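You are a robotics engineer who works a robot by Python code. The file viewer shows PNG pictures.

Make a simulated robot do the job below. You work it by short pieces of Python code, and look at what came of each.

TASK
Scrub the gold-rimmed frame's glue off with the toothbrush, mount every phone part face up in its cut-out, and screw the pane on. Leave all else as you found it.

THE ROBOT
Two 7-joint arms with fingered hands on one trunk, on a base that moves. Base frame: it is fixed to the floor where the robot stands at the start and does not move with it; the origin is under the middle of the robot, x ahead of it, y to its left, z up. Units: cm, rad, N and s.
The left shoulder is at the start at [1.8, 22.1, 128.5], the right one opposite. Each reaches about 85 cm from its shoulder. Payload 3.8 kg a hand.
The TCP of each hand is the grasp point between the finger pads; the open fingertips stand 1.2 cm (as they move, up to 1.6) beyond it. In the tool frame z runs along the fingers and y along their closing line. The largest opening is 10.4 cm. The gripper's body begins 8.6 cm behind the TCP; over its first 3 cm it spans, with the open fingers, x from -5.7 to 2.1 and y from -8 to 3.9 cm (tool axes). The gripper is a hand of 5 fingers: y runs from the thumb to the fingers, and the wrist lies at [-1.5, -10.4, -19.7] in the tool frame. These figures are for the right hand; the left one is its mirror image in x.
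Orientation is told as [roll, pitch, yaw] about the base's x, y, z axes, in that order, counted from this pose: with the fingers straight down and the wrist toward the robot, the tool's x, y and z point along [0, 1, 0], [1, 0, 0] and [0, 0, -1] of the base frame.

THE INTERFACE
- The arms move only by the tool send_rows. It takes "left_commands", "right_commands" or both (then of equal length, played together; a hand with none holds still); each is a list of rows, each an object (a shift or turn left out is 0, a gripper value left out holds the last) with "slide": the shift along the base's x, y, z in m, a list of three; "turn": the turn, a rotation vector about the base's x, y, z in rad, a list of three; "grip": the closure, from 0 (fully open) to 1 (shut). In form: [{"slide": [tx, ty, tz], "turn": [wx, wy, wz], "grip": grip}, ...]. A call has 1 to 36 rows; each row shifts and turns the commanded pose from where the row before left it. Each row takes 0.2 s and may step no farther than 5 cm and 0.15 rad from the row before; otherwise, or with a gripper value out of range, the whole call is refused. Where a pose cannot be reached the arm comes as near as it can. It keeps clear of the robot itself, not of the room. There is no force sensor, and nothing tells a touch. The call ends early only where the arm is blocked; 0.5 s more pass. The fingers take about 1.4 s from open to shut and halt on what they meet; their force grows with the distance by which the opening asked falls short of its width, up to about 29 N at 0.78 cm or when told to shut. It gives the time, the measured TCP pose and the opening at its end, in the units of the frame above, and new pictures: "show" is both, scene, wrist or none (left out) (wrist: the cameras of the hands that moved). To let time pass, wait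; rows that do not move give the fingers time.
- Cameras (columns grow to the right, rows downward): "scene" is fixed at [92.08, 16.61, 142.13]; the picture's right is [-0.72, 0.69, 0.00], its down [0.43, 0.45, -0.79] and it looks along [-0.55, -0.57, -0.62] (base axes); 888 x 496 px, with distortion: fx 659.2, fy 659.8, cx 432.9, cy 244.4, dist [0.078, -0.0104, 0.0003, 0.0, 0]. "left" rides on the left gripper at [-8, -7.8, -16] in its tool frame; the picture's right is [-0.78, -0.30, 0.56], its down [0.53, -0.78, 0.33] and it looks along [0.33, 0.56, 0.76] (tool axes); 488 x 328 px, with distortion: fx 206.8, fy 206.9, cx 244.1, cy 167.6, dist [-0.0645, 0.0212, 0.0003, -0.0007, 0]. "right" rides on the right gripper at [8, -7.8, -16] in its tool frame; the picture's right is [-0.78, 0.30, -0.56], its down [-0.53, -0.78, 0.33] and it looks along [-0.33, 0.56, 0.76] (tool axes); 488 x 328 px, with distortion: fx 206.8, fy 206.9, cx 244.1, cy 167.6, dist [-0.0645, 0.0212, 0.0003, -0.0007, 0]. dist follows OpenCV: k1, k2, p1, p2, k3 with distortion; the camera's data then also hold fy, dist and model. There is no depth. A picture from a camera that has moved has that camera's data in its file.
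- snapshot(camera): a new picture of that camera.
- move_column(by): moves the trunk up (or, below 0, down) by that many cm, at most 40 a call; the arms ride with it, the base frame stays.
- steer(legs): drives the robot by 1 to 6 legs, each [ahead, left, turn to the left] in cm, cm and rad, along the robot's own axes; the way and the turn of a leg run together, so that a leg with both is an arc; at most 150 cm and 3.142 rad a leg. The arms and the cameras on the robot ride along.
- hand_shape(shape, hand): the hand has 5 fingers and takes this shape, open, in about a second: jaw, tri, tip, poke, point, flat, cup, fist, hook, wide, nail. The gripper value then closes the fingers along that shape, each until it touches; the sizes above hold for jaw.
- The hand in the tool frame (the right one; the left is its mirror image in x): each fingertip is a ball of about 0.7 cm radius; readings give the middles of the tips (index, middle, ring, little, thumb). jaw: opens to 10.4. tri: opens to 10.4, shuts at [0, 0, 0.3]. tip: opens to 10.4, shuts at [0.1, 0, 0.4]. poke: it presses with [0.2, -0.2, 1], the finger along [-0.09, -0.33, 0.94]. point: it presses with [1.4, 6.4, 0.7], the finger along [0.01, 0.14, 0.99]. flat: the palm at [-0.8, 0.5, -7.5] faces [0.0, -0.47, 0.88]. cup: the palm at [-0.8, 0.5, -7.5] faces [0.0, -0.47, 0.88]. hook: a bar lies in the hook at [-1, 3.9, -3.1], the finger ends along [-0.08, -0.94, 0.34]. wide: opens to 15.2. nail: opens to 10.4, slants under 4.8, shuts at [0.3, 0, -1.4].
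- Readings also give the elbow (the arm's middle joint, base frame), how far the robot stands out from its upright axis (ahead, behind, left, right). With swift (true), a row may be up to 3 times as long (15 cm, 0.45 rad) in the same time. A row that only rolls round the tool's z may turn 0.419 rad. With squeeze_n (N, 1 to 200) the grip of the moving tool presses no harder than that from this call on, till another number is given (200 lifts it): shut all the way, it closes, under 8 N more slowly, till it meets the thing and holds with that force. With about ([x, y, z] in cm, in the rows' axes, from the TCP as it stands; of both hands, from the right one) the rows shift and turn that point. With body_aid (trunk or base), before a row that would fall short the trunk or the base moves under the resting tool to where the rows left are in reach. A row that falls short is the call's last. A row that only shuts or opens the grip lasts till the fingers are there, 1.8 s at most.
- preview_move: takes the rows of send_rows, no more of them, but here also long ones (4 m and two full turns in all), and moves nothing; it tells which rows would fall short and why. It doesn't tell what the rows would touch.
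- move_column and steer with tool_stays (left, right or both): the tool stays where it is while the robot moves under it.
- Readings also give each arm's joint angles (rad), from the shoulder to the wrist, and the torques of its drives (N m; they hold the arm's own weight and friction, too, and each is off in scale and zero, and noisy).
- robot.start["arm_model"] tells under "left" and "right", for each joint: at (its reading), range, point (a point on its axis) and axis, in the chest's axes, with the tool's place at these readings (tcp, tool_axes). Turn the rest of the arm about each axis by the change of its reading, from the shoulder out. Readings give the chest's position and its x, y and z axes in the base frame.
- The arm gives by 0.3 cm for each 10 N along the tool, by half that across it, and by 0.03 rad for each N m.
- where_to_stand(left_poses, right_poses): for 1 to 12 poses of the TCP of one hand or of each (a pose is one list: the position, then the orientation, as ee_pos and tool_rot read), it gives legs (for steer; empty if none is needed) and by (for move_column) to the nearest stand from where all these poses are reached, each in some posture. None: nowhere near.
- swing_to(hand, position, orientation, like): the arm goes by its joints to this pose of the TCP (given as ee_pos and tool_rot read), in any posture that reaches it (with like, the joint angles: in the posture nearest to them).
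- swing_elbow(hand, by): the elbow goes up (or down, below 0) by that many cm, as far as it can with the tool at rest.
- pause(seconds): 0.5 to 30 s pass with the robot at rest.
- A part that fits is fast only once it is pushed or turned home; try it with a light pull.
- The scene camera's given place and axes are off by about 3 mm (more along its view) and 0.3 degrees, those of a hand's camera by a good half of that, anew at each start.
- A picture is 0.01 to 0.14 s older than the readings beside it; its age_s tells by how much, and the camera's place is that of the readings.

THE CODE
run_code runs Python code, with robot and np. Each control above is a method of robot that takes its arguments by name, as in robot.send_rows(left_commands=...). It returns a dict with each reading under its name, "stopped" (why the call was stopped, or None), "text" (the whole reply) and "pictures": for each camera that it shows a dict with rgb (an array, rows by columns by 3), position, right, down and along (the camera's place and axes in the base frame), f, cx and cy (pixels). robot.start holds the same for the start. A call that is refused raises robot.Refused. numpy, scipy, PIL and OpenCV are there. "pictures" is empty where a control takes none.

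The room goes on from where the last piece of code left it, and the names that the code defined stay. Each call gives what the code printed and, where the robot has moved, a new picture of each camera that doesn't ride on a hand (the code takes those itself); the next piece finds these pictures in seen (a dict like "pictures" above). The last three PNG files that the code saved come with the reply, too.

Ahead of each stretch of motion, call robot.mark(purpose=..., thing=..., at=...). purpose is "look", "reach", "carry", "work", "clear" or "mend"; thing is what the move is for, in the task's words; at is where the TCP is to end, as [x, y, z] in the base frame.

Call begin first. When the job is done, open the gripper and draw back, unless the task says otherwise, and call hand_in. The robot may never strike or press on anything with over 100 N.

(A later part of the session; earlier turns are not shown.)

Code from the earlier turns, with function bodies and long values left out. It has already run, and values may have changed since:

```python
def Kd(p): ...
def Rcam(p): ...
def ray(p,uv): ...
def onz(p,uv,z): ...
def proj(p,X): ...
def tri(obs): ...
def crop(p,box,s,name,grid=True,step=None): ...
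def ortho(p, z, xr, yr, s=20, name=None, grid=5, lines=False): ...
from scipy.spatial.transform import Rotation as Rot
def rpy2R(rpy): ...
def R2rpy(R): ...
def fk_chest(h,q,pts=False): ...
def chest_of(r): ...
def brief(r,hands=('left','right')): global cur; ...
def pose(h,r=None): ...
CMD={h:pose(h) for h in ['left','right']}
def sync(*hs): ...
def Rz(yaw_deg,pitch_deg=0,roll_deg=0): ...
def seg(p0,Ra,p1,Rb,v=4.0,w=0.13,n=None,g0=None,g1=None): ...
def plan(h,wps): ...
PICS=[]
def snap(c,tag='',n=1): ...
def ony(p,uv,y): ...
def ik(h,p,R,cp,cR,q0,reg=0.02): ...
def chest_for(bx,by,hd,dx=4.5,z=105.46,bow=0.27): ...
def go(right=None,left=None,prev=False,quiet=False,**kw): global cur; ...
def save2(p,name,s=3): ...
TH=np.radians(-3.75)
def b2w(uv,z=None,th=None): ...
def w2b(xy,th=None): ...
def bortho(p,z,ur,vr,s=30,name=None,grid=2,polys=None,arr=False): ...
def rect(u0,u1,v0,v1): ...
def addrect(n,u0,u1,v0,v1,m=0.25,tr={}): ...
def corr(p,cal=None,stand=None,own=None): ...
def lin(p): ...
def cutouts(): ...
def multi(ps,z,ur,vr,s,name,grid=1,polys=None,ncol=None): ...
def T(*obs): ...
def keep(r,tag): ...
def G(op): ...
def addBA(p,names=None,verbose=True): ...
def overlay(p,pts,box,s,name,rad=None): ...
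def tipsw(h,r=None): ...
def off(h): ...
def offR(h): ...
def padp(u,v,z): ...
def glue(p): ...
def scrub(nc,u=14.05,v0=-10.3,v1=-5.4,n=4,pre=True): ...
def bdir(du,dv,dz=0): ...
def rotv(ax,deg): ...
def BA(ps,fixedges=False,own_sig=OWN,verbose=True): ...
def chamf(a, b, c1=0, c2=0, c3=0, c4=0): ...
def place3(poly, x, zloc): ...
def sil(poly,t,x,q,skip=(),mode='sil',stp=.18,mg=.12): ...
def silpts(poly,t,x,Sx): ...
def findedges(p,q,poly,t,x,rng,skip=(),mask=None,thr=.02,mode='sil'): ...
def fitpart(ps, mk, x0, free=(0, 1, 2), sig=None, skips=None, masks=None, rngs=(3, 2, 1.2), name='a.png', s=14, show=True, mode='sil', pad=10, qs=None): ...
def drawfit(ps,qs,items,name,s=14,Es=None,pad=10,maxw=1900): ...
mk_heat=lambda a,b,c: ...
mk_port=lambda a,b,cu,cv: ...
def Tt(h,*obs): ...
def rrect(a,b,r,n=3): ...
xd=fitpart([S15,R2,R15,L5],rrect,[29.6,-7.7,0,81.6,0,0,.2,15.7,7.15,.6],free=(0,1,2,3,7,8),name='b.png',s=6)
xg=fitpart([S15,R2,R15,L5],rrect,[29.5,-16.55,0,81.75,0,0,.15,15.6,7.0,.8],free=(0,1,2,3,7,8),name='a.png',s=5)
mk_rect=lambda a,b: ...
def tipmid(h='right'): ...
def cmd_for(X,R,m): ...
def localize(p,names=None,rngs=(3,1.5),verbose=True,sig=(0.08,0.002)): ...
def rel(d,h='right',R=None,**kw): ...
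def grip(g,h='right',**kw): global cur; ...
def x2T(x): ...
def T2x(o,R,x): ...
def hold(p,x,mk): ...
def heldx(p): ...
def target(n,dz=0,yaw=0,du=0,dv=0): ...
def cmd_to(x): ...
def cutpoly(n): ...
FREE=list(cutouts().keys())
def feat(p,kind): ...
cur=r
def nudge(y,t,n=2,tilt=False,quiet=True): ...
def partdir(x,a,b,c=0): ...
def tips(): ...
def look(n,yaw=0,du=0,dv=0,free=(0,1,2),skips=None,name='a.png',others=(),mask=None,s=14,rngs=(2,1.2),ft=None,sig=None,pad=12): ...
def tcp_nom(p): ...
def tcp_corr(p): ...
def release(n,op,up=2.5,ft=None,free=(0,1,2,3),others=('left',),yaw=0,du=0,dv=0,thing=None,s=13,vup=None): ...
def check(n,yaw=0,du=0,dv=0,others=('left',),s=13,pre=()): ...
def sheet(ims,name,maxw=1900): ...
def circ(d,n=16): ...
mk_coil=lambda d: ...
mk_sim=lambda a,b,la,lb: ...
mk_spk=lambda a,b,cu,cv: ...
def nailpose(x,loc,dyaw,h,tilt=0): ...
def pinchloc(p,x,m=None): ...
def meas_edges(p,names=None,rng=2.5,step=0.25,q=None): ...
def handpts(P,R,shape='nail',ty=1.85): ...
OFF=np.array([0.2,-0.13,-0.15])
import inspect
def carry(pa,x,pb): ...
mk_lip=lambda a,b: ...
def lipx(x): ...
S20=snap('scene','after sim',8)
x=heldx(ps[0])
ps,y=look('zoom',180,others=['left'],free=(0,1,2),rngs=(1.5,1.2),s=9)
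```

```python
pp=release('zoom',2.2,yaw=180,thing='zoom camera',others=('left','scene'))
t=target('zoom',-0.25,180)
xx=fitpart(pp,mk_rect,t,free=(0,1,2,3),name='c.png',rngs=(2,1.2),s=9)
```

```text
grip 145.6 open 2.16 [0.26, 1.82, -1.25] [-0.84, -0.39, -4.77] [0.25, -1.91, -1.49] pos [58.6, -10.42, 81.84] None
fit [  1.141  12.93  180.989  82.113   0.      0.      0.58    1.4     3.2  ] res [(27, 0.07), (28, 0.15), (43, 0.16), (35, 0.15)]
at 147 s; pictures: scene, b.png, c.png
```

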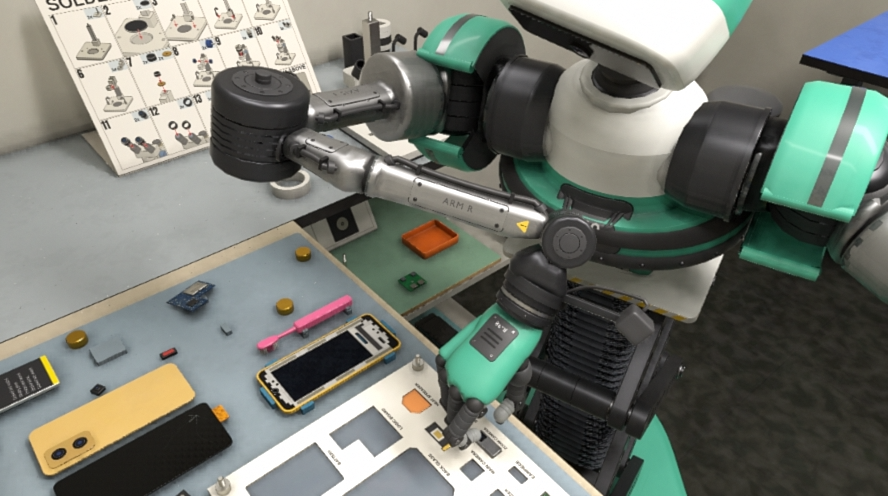

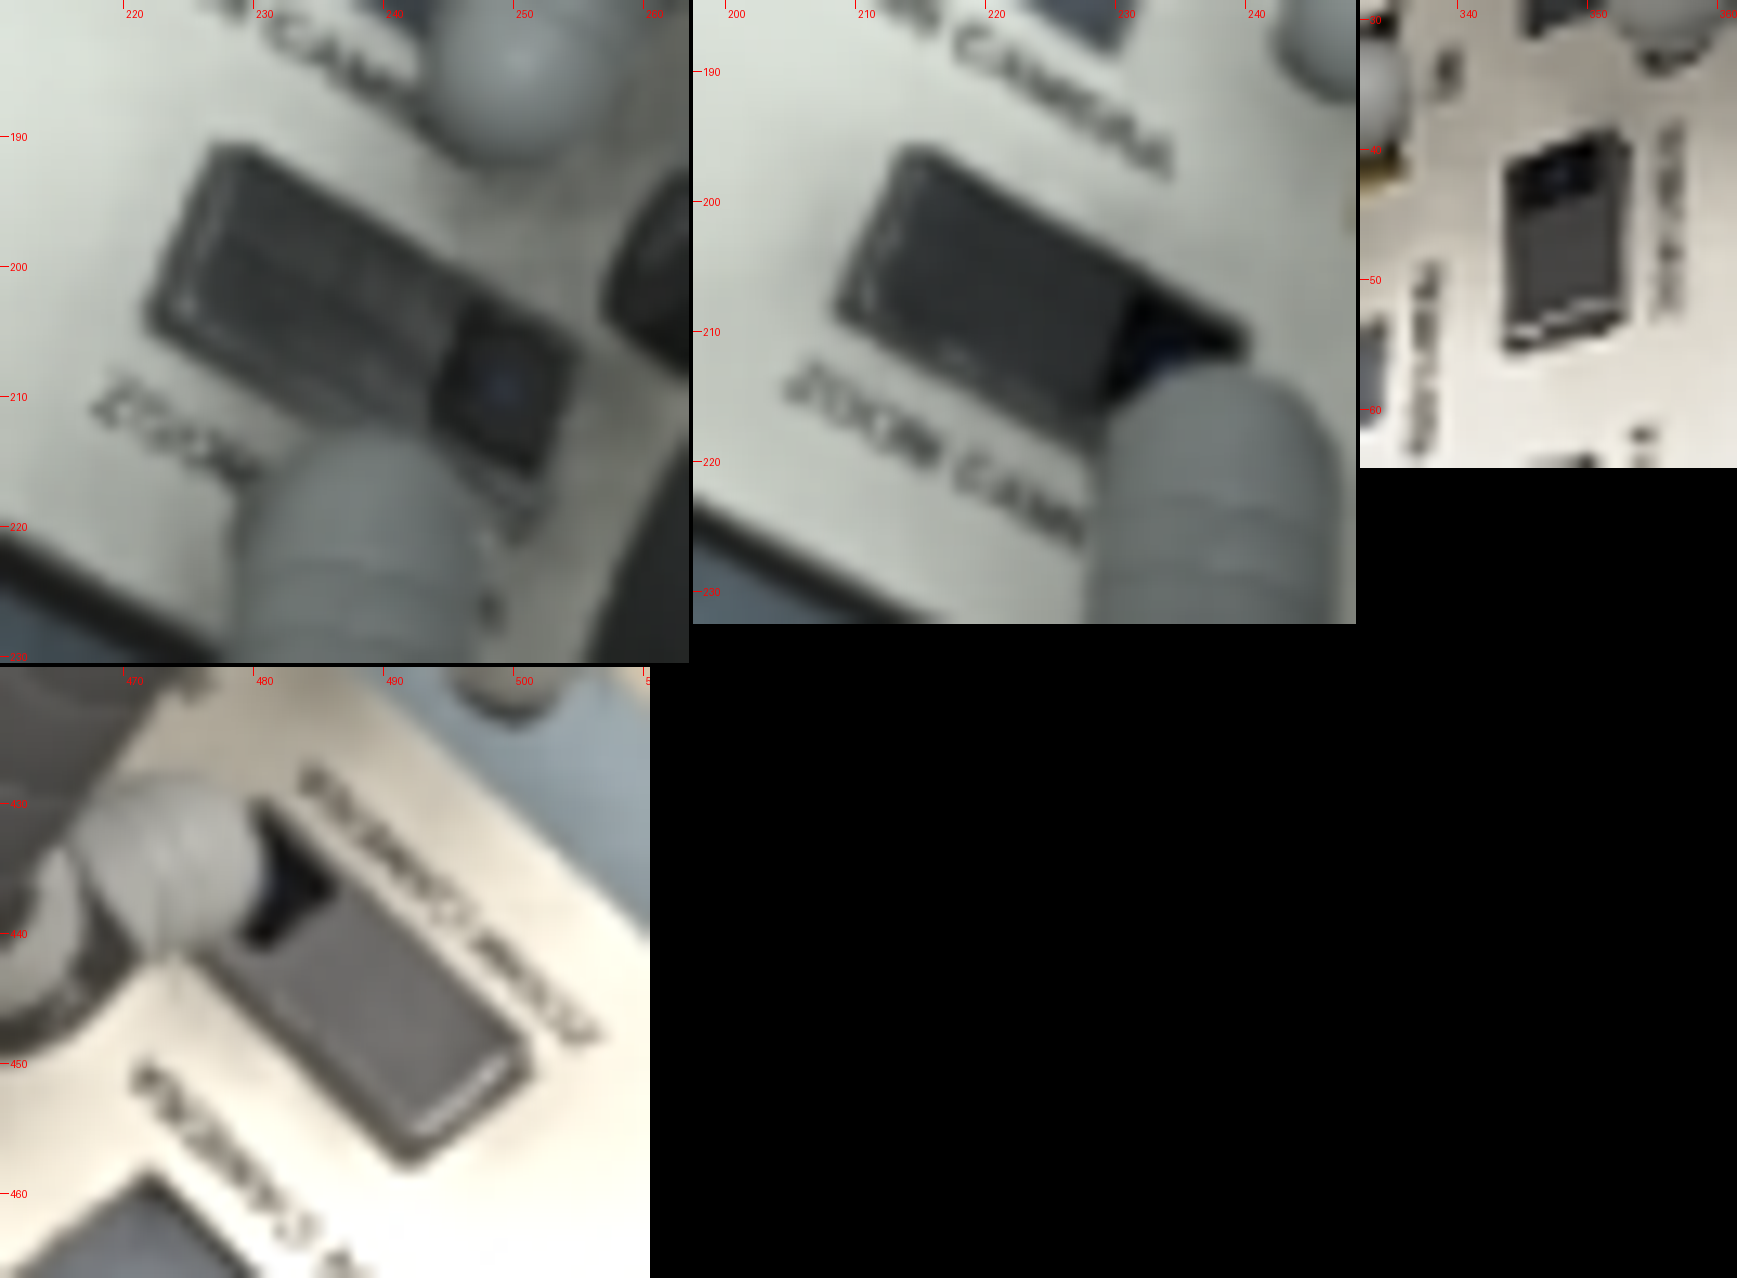

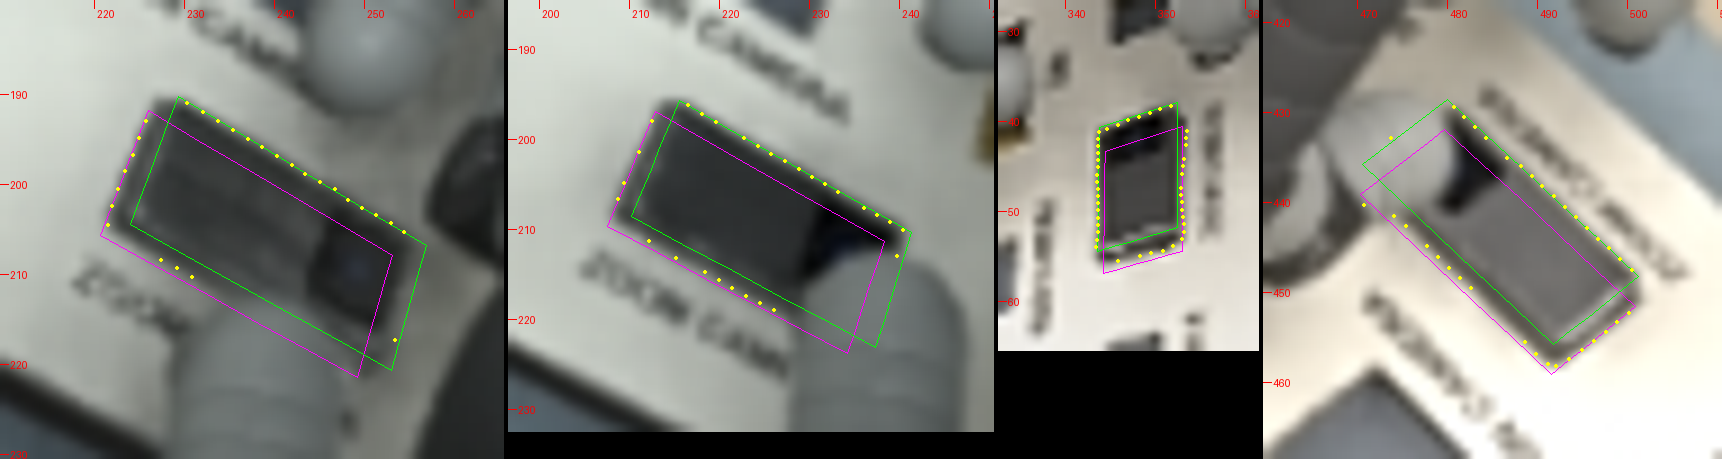

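```python
FREE.remove('zoom')
print('xg',np.round(xg,3),'xd',np.round(xd,3))
Rg=Rz(np.degrees(TH)+90)
Ph=b2w([27.9,-16.3],86.5)-OFF
p0,R0=CMD['right']
wps=[dict(p=p0+[1.5,-2,2.5],R=Rz(2),n=1),dict(p=Ph+[-1,1,1],R=Rz(np.degrees(TH)+84),v=4,w=.14),dict(p=Ph,R=Rg,n=1)]
r=go(right=wps,prev=True)
cp,cR=chest_of(cur);q=np.array(cur['right_joint angles'])
from scipy.spatial.transform import Slerp
for s in np.linspace(0,1,7):
    q,e=ik('right',p0+(Ph-p0)*s,Rz(-2.6+88.6*s),cp,cR,q);print(q,round(e,3),cp+cR@fk_chest('right',q,True)[2][3])
```

```text
xg [ 29.501 -16.52   -0.084  81.878   0.      0.      0.15   15.573   6.933   0.8  ] xd [29.241 -8.298  0.029 81.752  0.     0.     0.2   15.828  7.184  0.6  ]
preview 12 every row is in reach
right fingertips at the last pose, as now bent (base frame): [[85.0, -41.2, 87.8], [82.8, -42.2, 91.2], [82.4, -43.9, 92.0], [82.3, -45.0, 92.7], [81.3, -41.1, 88.0]]
[ 2.048  0.325 -1.734  2.231  1.176 -1.794  2.244] 0.0 [ 62.486 -39.333 110.29 ]
[ 2.101  0.677 -1.802  2.385  1.038 -1.553  1.858] 0.0 [ 60.808 -49.573 110.518]
[ 2.126  1.033 -1.852  2.421  1.006 -1.262  1.364] 0.0 [ 55.95  -58.633 108.944]
[ 2.129  1.289 -1.86   2.323  1.19  -1.006  0.759] 0.0 [ 50.765 -63.735 107.085]
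[ 2.107  1.395 -1.831  2.113  1.565 -0.905  0.071] 0.0 [ 48.328 -65.381 106.148]
[ 2.054  1.372 -1.778  1.818  1.942 -0.997 -0.574] 0.0 [ 48.931 -65.029 106.023]
[ 1.989  1.253 -1.72   1.439  2.18  -1.231 -1.09 ] 0.0 [ 51.831 -63.006 106.143]
at 147 s; pictures: scene
```

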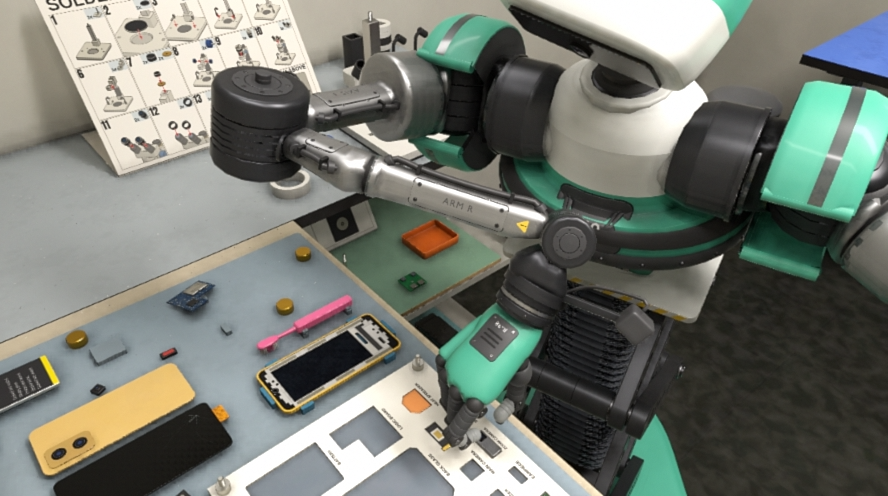

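```python
robot.mark(purpose='reach',thing='back glass',at=list(map(float,b2w([27.9,-16.5],82.9))))
go(right=wps)
cur=robot.hand_shape(shape='tri',hand='right');print(cur['right_fingertips'],cur['right_opening'],cur['right_ee_pos'])
G1=snap('right','glass1',8);SG1=snap('scene','glass1',6)
crop(G1,(0,0,488,328),3,'b.png',grid=False)
```

```text
Traceback (most recent call last):
  File "code91", line 2, in <module>
    go(right=wps)
    ~~^^^^^^^^^^^
  File "code10", line 13, in go
    r=robot.send_rows(**{h+'_commands':v[i:i+36] for h,v in rows.items()},**kw)
Refused: row 12 steps farther than a row can; nothing moved
at 147 s; pictures: scene
```

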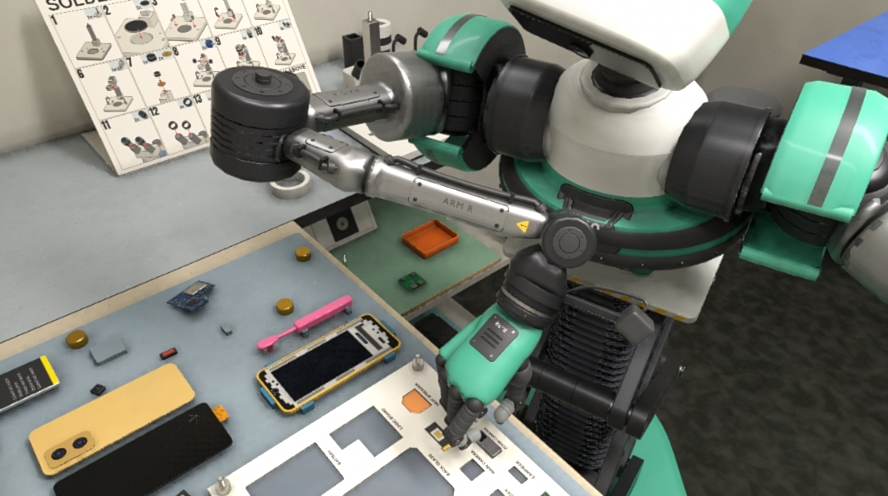

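```python
print(R0);print(CMD['right'])
import dis
G_=set()
for k,f in list(globals().items()):
    if inspect.isfunction(f) and f.__code__.co_filename.startswith('code'):
        def walk(c):
            for i in dis.get_instructions(c):
                if i.opname in('LOAD_GLOBAL','STORE_GLOBAL'): G_.add(i.argval)
            for cc in c.co_consts:
                if inspect.iscode(cc): walk(cc)
        walk(f.__code__)
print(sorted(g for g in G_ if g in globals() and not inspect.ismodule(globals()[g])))
```

```text
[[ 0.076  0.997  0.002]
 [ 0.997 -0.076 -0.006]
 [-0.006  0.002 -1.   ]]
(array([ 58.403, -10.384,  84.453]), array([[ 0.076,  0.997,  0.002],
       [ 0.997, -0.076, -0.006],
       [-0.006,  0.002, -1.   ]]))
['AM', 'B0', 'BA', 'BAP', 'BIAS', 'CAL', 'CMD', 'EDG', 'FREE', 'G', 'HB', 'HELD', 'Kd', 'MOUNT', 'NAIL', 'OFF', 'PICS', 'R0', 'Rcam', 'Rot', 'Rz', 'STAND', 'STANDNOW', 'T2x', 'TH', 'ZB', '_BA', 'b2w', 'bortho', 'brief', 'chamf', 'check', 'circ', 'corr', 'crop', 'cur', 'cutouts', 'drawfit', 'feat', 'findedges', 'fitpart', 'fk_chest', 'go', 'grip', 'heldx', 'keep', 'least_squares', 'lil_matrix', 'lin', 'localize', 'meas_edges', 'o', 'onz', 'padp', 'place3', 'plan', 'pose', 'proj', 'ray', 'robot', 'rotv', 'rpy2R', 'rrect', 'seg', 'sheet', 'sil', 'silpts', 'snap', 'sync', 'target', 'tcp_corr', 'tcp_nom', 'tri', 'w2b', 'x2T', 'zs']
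at 147 s; pictures: none, as the robot has not moved
```

```python
RBASE_=np.array([[0,1,0],[1,0,0],[0,0,-1.]]).T
def rpy2R(rpy): return Rot.from_euler('xyz',rpy).as_matrix()@RBASE_
def R2rpy(R): return Rot.from_matrix(R@RBASE_.T).as_euler('xyz')
R0=RBASE_.copy()
print(np.degrees(R2rpy(CMD['right'][1])),np.degrees(cur['right_tool_rot']))
Rg=Rz(np.degrees(TH)+90)
pc,Rc_=CMD['right']
wps=[dict(p=pc+[1.5,-2,2.5],R=Rz(2),n=1),dict(p=Ph+[-1,1,1],R=Rz(np.degrees(TH)+84),v=4,w=.14),dict(p=Ph,R=Rg,n=1)]
r=go(right=wps,prev=True)
cp,cR=chest_of(cur);q=np.array(cur['right_joint angles'])
for s in np.linspace(0,1,7):
    q,e=ik('right',pc+(Ph-pc)*s,Rz(-2.6+88.6*s),cp,cR,q);print(q,round(e,3),cp+cR@fk_chest('right',q,True)[2][3])
if 'every row' in r['text']:
    robot.mark(purpose='reach',thing='back glass',at=list(map(float,b2w([27.9,-16.5],82.9))))
    go(right=wps)
    cur=robot.hand_shape(shape='tri',hand='right');print(cur['right_fingertips'],cur['right_opening'],cur['right_ee_pos'])
    G1=snap('right','glass1',8);SG1=snap('scene','glass1',6)
    crop(G1,(0,0,488,328),3,'b.png',grid=False)
```

```text
[-0.364 -0.125 -4.344] [-0.573 -0.057 -4.584]
preview 12 every row is in reach
right fingertips at the last pose, as now bent (base frame): [[83.0, -39.6, 87.8], [83.9, -41.9, 91.2], [85.6, -42.3, 92.0], [86.7, -42.5, 92.7], [82.8, -43.3, 88.0]]
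[ 2.054  0.357 -1.74   2.261  1.144 -1.748  2.181] 0.0 [ 62.471 -40.286 110.397]
[ 2.102  0.717 -1.807  2.402  1.02  -1.495  1.78 ] 0.0 [ 60.433 -50.662 110.355]
[ 2.122  1.066 -1.85   2.418  1.024 -1.201  1.267] 0.0 [ 55.366 -59.369 108.66 ]
[ 2.121  1.302 -1.852  2.302  1.255 -0.968  0.638] 0.0 [ 50.495 -63.942 106.922]
[ 2.09   1.387 -1.815  2.08   1.648 -0.908 -0.058] 0.0 [ 48.538 -65.26  106.121]
[ 2.034  1.351 -1.759  1.777  2.    -1.035 -0.677] 0.0 [ 49.484 -64.684 106.028]
[ 1.974  1.221 -1.704  1.389  2.205 -1.288 -1.168] 0.0 [ 52.569 -62.406 106.119]
right t 149.7 pos [ 83.28 -41.44  86.43] err [ 0.3  -0.14 -0.22] rpy [-0.2  0.1 85.8] open 2.17 elbow [52.58, -62.39, 106.34] q [1.948, 1.215, -1.693, 1.372, 2.201, -1.281, -1.182] chest [24.23, -19.43, 106.1]
[[0.91, 5.71, 0.31], [-0.9, 5.55, 0.48], [-2.5, -0.75, -5.52], [-3.56, -0.82, -6.12], [0.11, -5.8, 0.23]] 9.77 [83.29, -41.41, 86.41]
at 151 s; pictures: scene, b.png
```

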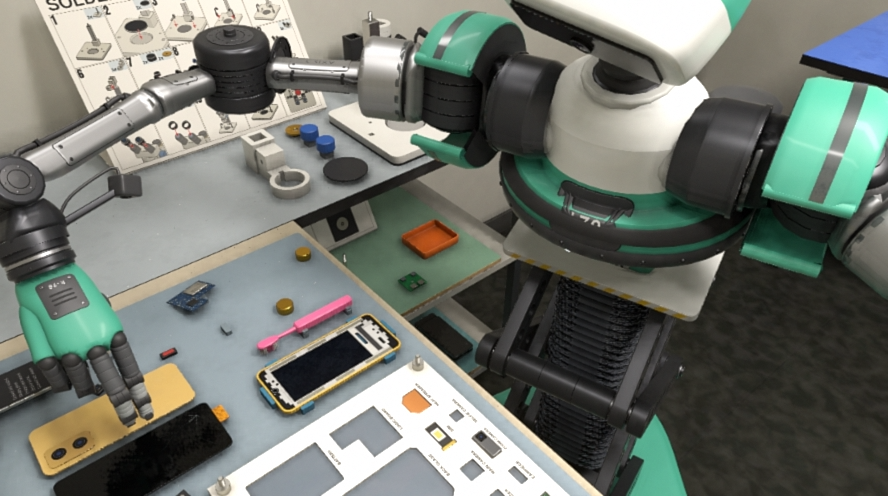

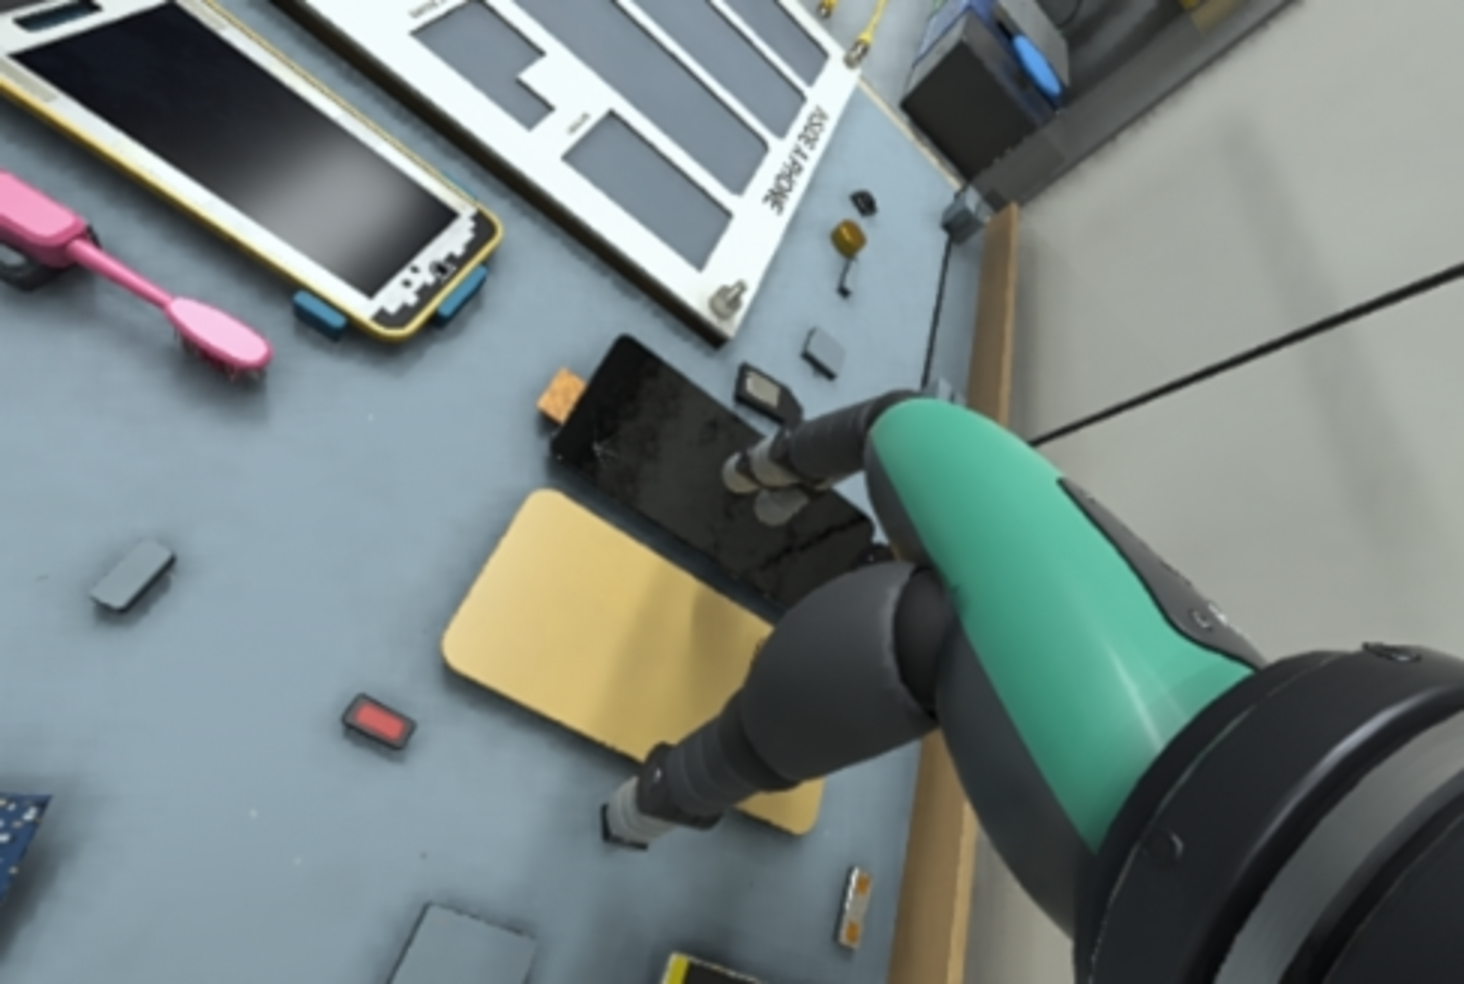

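```python
localize(G1,FREE)
mk_rr=lambda a,b,r: rrect(a,b,r)
S21=PICS[-2-0] if False else S20
xg1=fitpart([G1,S20,PICS[7]],mk_rr,xg,free=(0,1,2,3,7,8,9),rngs=(2,1.2),name='a.png',sig={9:.1})
xd1=fitpart([G1,S20,PICS[7]],mk_rr,xd,free=(0,1,2,3,7,8,9),rngs=(2,1.2),name='b.png',sig={9:.1},skips={i:() for i in range(3)})
```

```text
loc right 346 res 0.05 [0.005 0.145 0.029] [-0.032 -0.105 -0.015]
fit [ 29.49  -16.491  -0.07   81.909   0.      0.      0.15   15.568   6.97    0.888] res [(76, 0.09), (101, 0.11), (80, 0.12)]
fit [29.195 -8.255 -0.01  81.829  0.     0.     0.2   15.734  7.178  0.613] res [(70, 0.11), (78, 0.05), (101, 0.11)]
at 151 s; pictures: a.png, b.png
```

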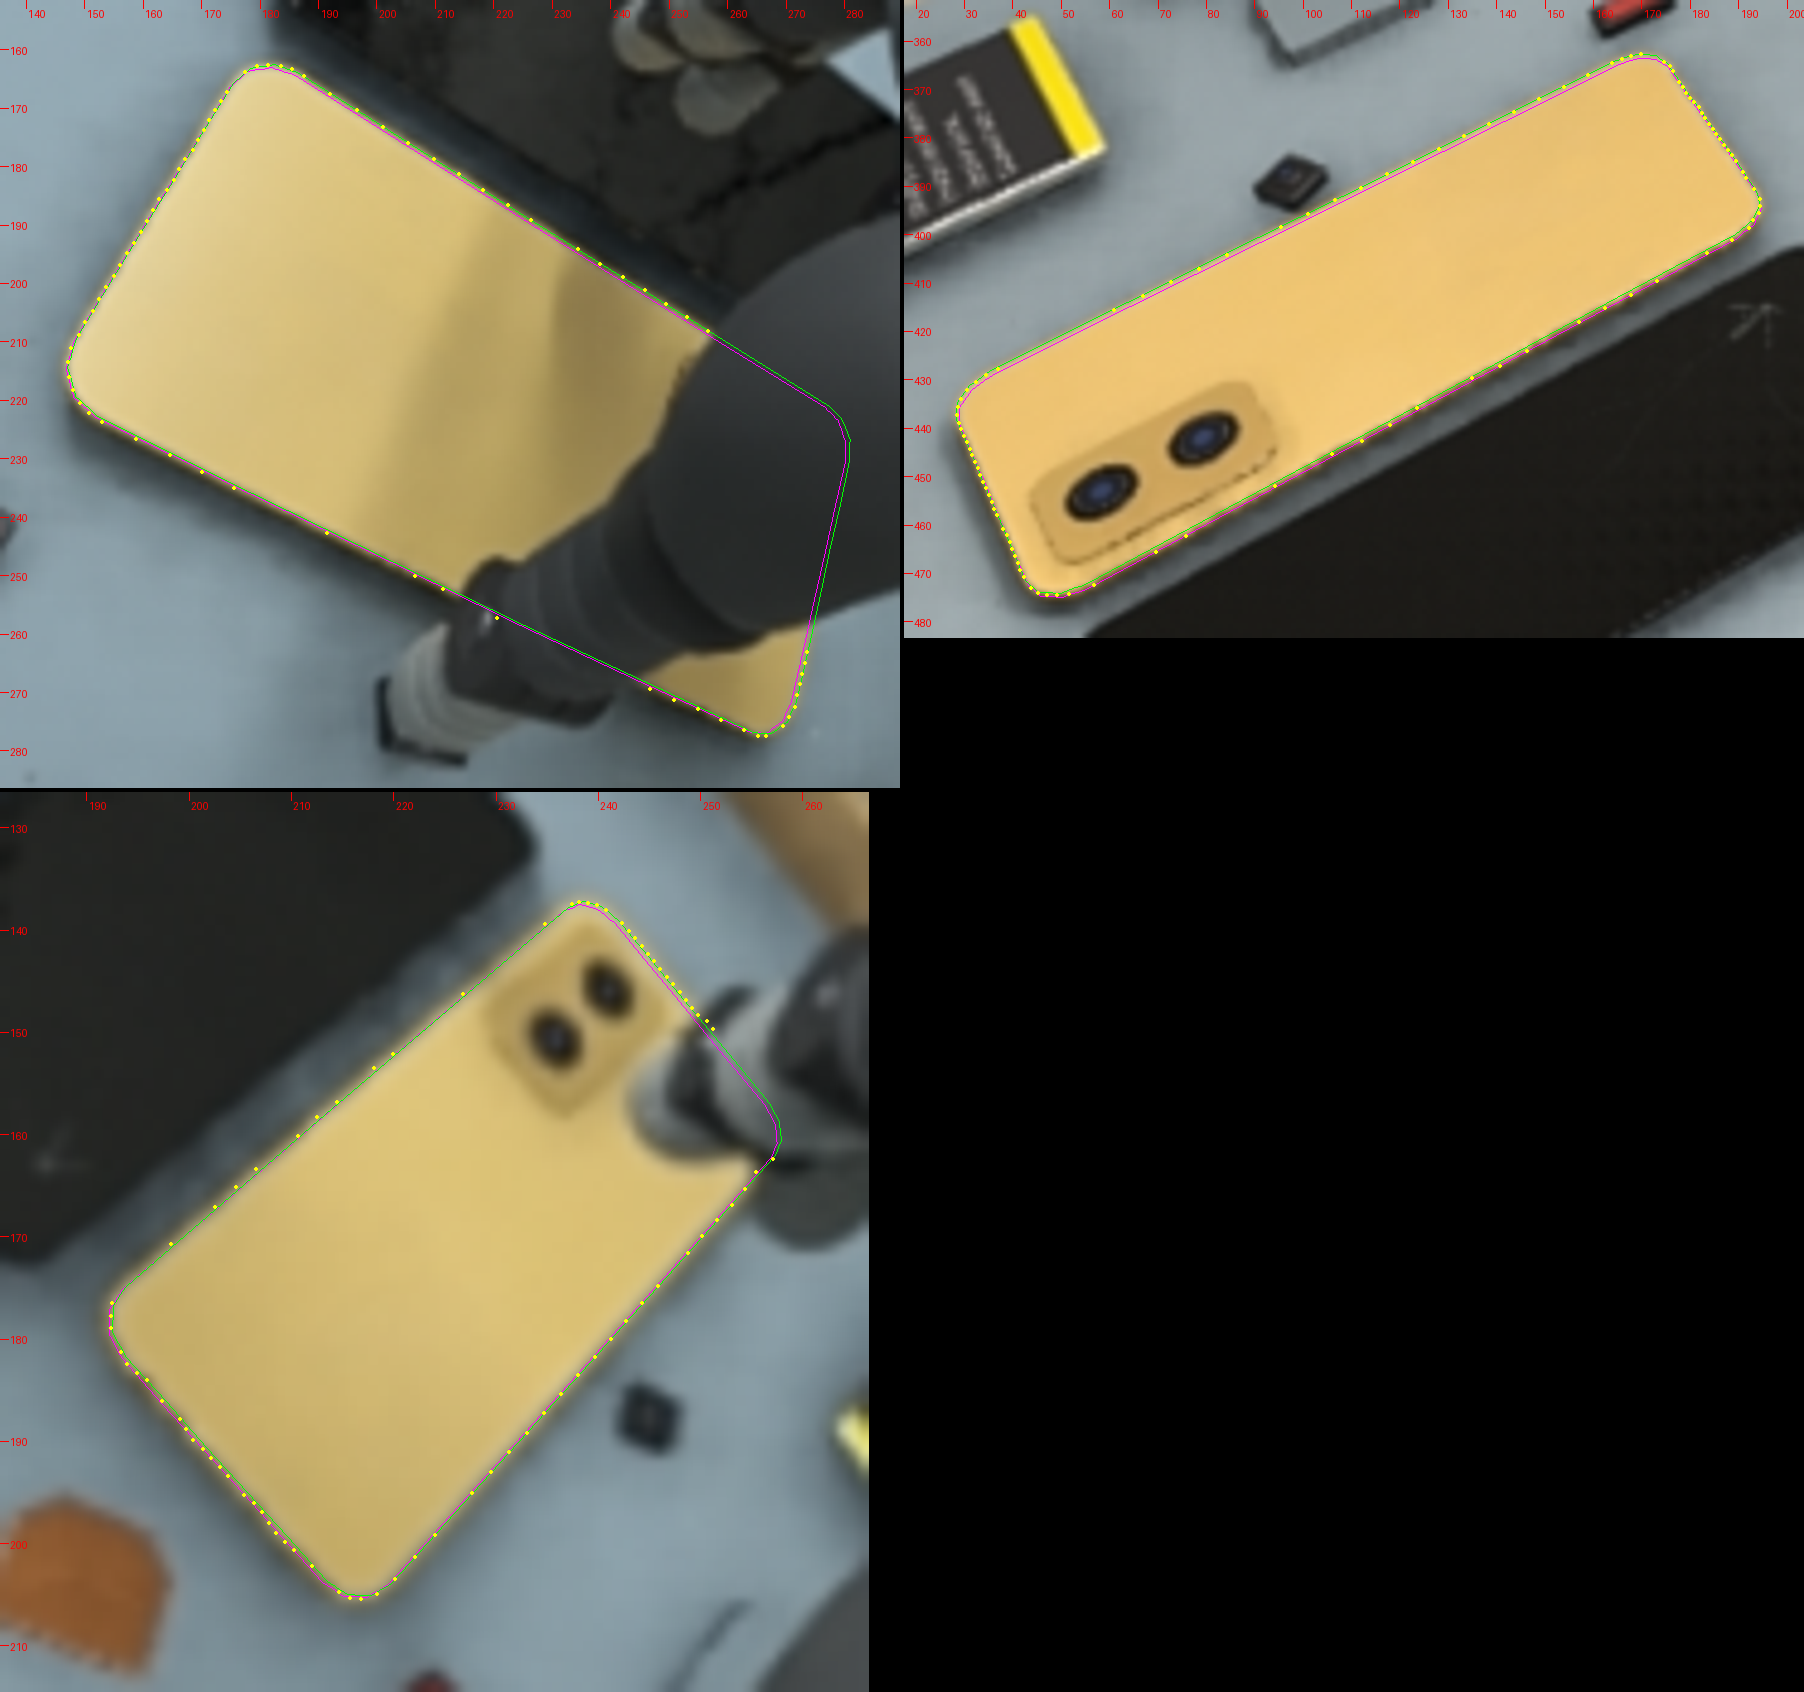

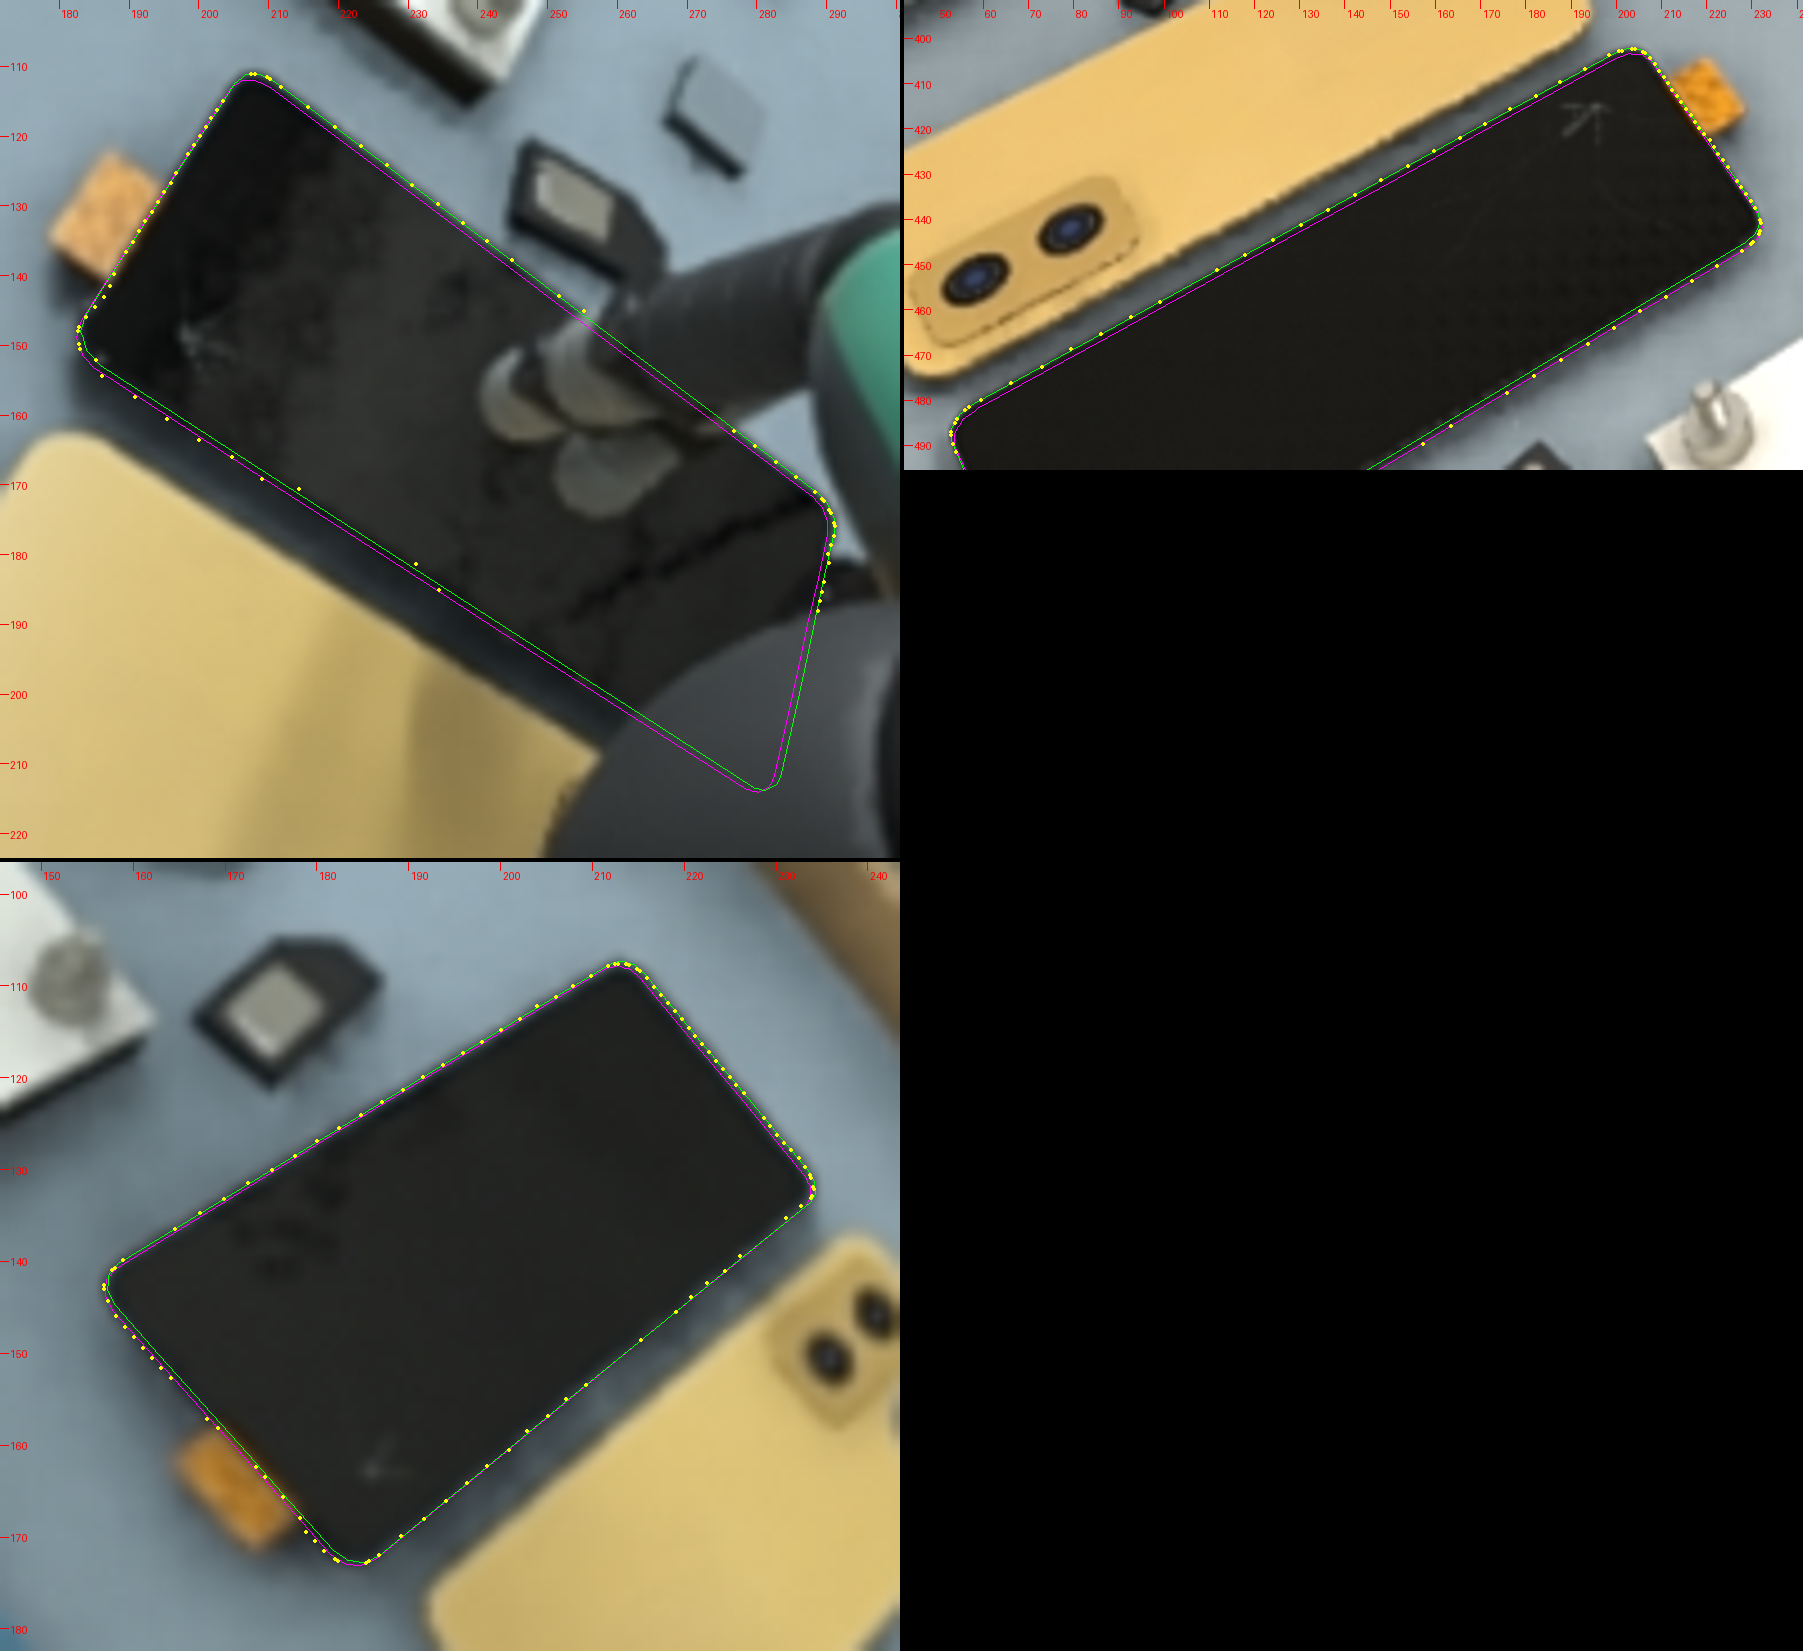

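```python
def tipsb(p=None,tl=None):
    P,R=tcp_corr(p);tl=np.array(cur['right_fingertips']) if tl is None else tl
    W=P+tl@R.T
    for i,n in ((0,'index'),(1,'middle'),(4,'thumb')): print('  ',n,np.round(w2b(W[i]),2),round(W[i][2],2),tl[i])
    return W
OFFn=np.array([0.28,-0.05,-0.2])
P=b2w([28.2,-12.425-4.45],82.49+.75+.9)-OFFn
go(right=[dict(p=P,R=Rg,n=4,g0=G(9.8),g=G(7.5))],squeeze_n=10)
cur=robot.send_rows(right_commands=[{}]) if False else cur
G2=snap('right','glass2',8);localize(G2,FREE)
W=tipsb(G2)
xg2=fitpart([G2],mk_rr,xg1,free=(0,1,2),rngs=(2,1.2),show=False)
overlay(G2,W[[0,1,4]],(170,130,320,290),7,'a.png',rad=.7)
```

```text
right t 151.9 pos [ 83.41 -42.12  84.11] err [ 0.25 -0.15 -0.23] rpy [-0.2 -0.1 85.8] open 7.29 elbow [52.58, -62.09, 105.66] q [1.899, 1.216, -1.693, 1.354, 2.21, -1.253, -1.227] chest [24.24, -19.43, 106.1]
loc right 277 res 0.05 [-0.068 -0.037 -0.075] [ 0.027 -0.05   0.027]
   index [ 27.26 -12.59] 83.75 [0.92 4.33 0.4 ]
   middle [ 29.12 -12.52] 83.73 [-0.94  4.41  0.43]
   thumb [ 28.21 -21.39] 83.92 [-0.05 -4.46  0.23]
fit [ 29.486 -16.472   0.029  81.909   0.      0.      0.15   15.568   6.97    0.888] res [(67, 0.1)]
at 152 s; pictures: scene, a.png
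```

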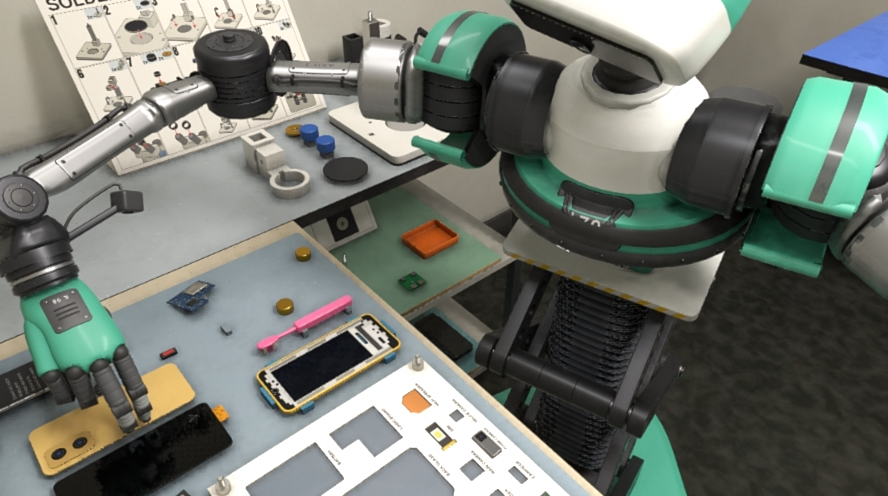

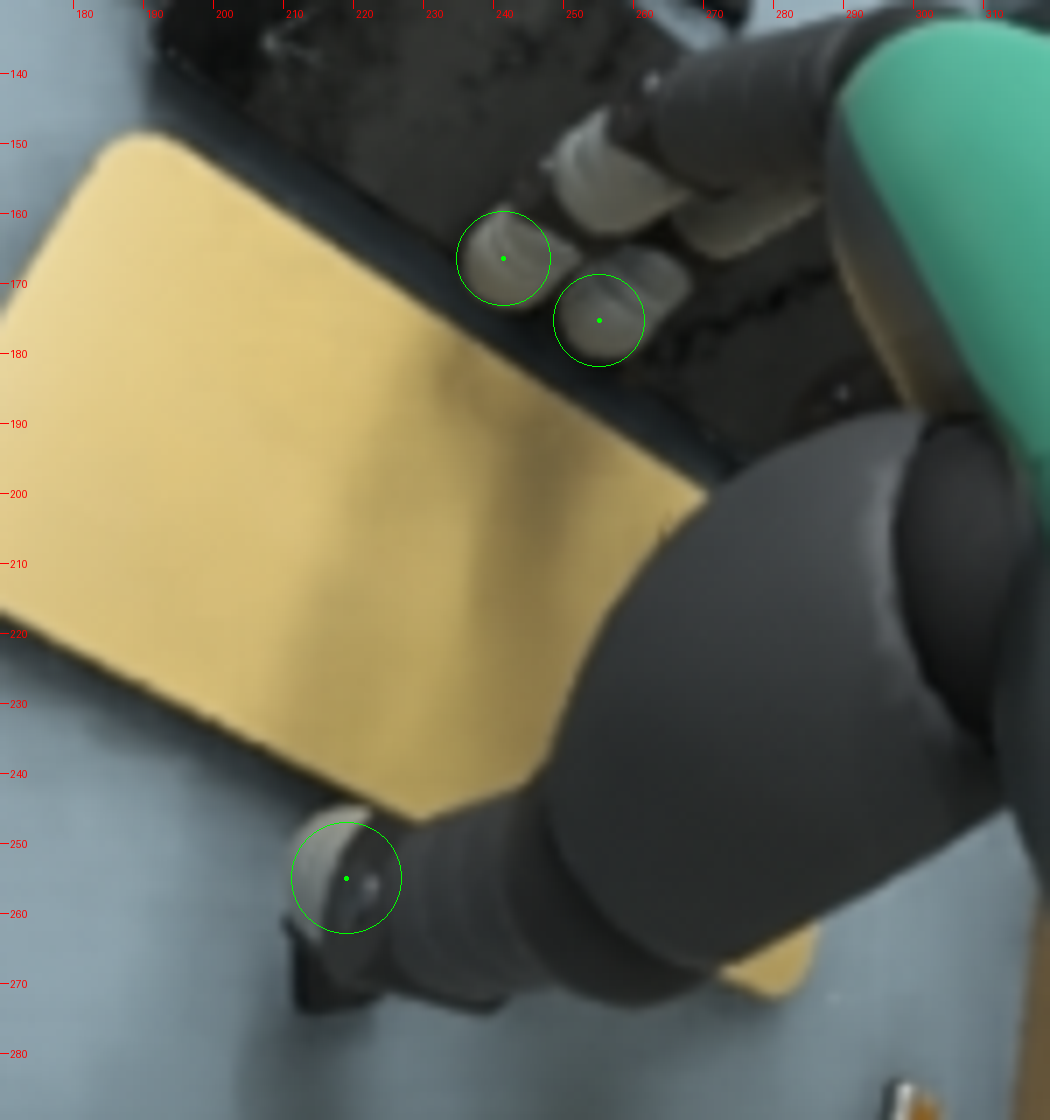

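```python
pc,Rc_=CMD['right'];Rn=rotv(bdir(1,0),1.0)@Rc_
base=pc+[0,0,-.078]
def at(vv,zz): return base+bdir(0,vv+12.555,zz-83.74)
go(right=[dict(p=at(-12.42,83.0),R=Rn,n=2),dict(p=at(-12.42,82.53),n=2),dict(p=at(-12.82,82.49),n=2),dict(p=at(-12.72,82.36),n=1),dict(p=at(-12.64,82.22),n=1)])
G3=snap('right','glass3',8);localize(G3,FREE)
W=tipsb(G3)
xg3=xg2.copy();xg3[1]-=.3
xg3=fitpart([G3],mk_rr,xg3,free=(0,1,2),rngs=(4,2,1.2),show=True,name='b.png')
overlay(G3,W[[0,1,4]],(170,130,320,290),7,'a.png',rad=.7)
```

```text
right t 154.0 pos [ 83.29 -42.16  82.49] err [ 0.14 -0.1  -0.25] rpy [-0.3 -0.9 85.9] open 7.36 elbow [52.08, -62.47, 105.27] q [1.857, 1.218, -1.689, 1.347, 2.225, -1.223, -1.262] chest [24.23, -19.43, 106.1]
loc right 253 res 0.06 [-0.01   0.008  0.066] [ 0.068 -0.069  0.082]
   index [ 27.2  -12.55] 82.28 [0.94 4.43 0.37]
   middle [ 29.08 -12.57] 82.23 [-0.94  4.41  0.43]
   thumb [ 28.18 -21.44] 82.3 [-0.05 -4.46  0.23]
fit [ 29.506 -16.617   0.733  81.909   0.      0.      0.15   15.568   6.97    0.888] res [(50, 0.12)]
at 154 s; pictures: scene, b.png, a.png
```

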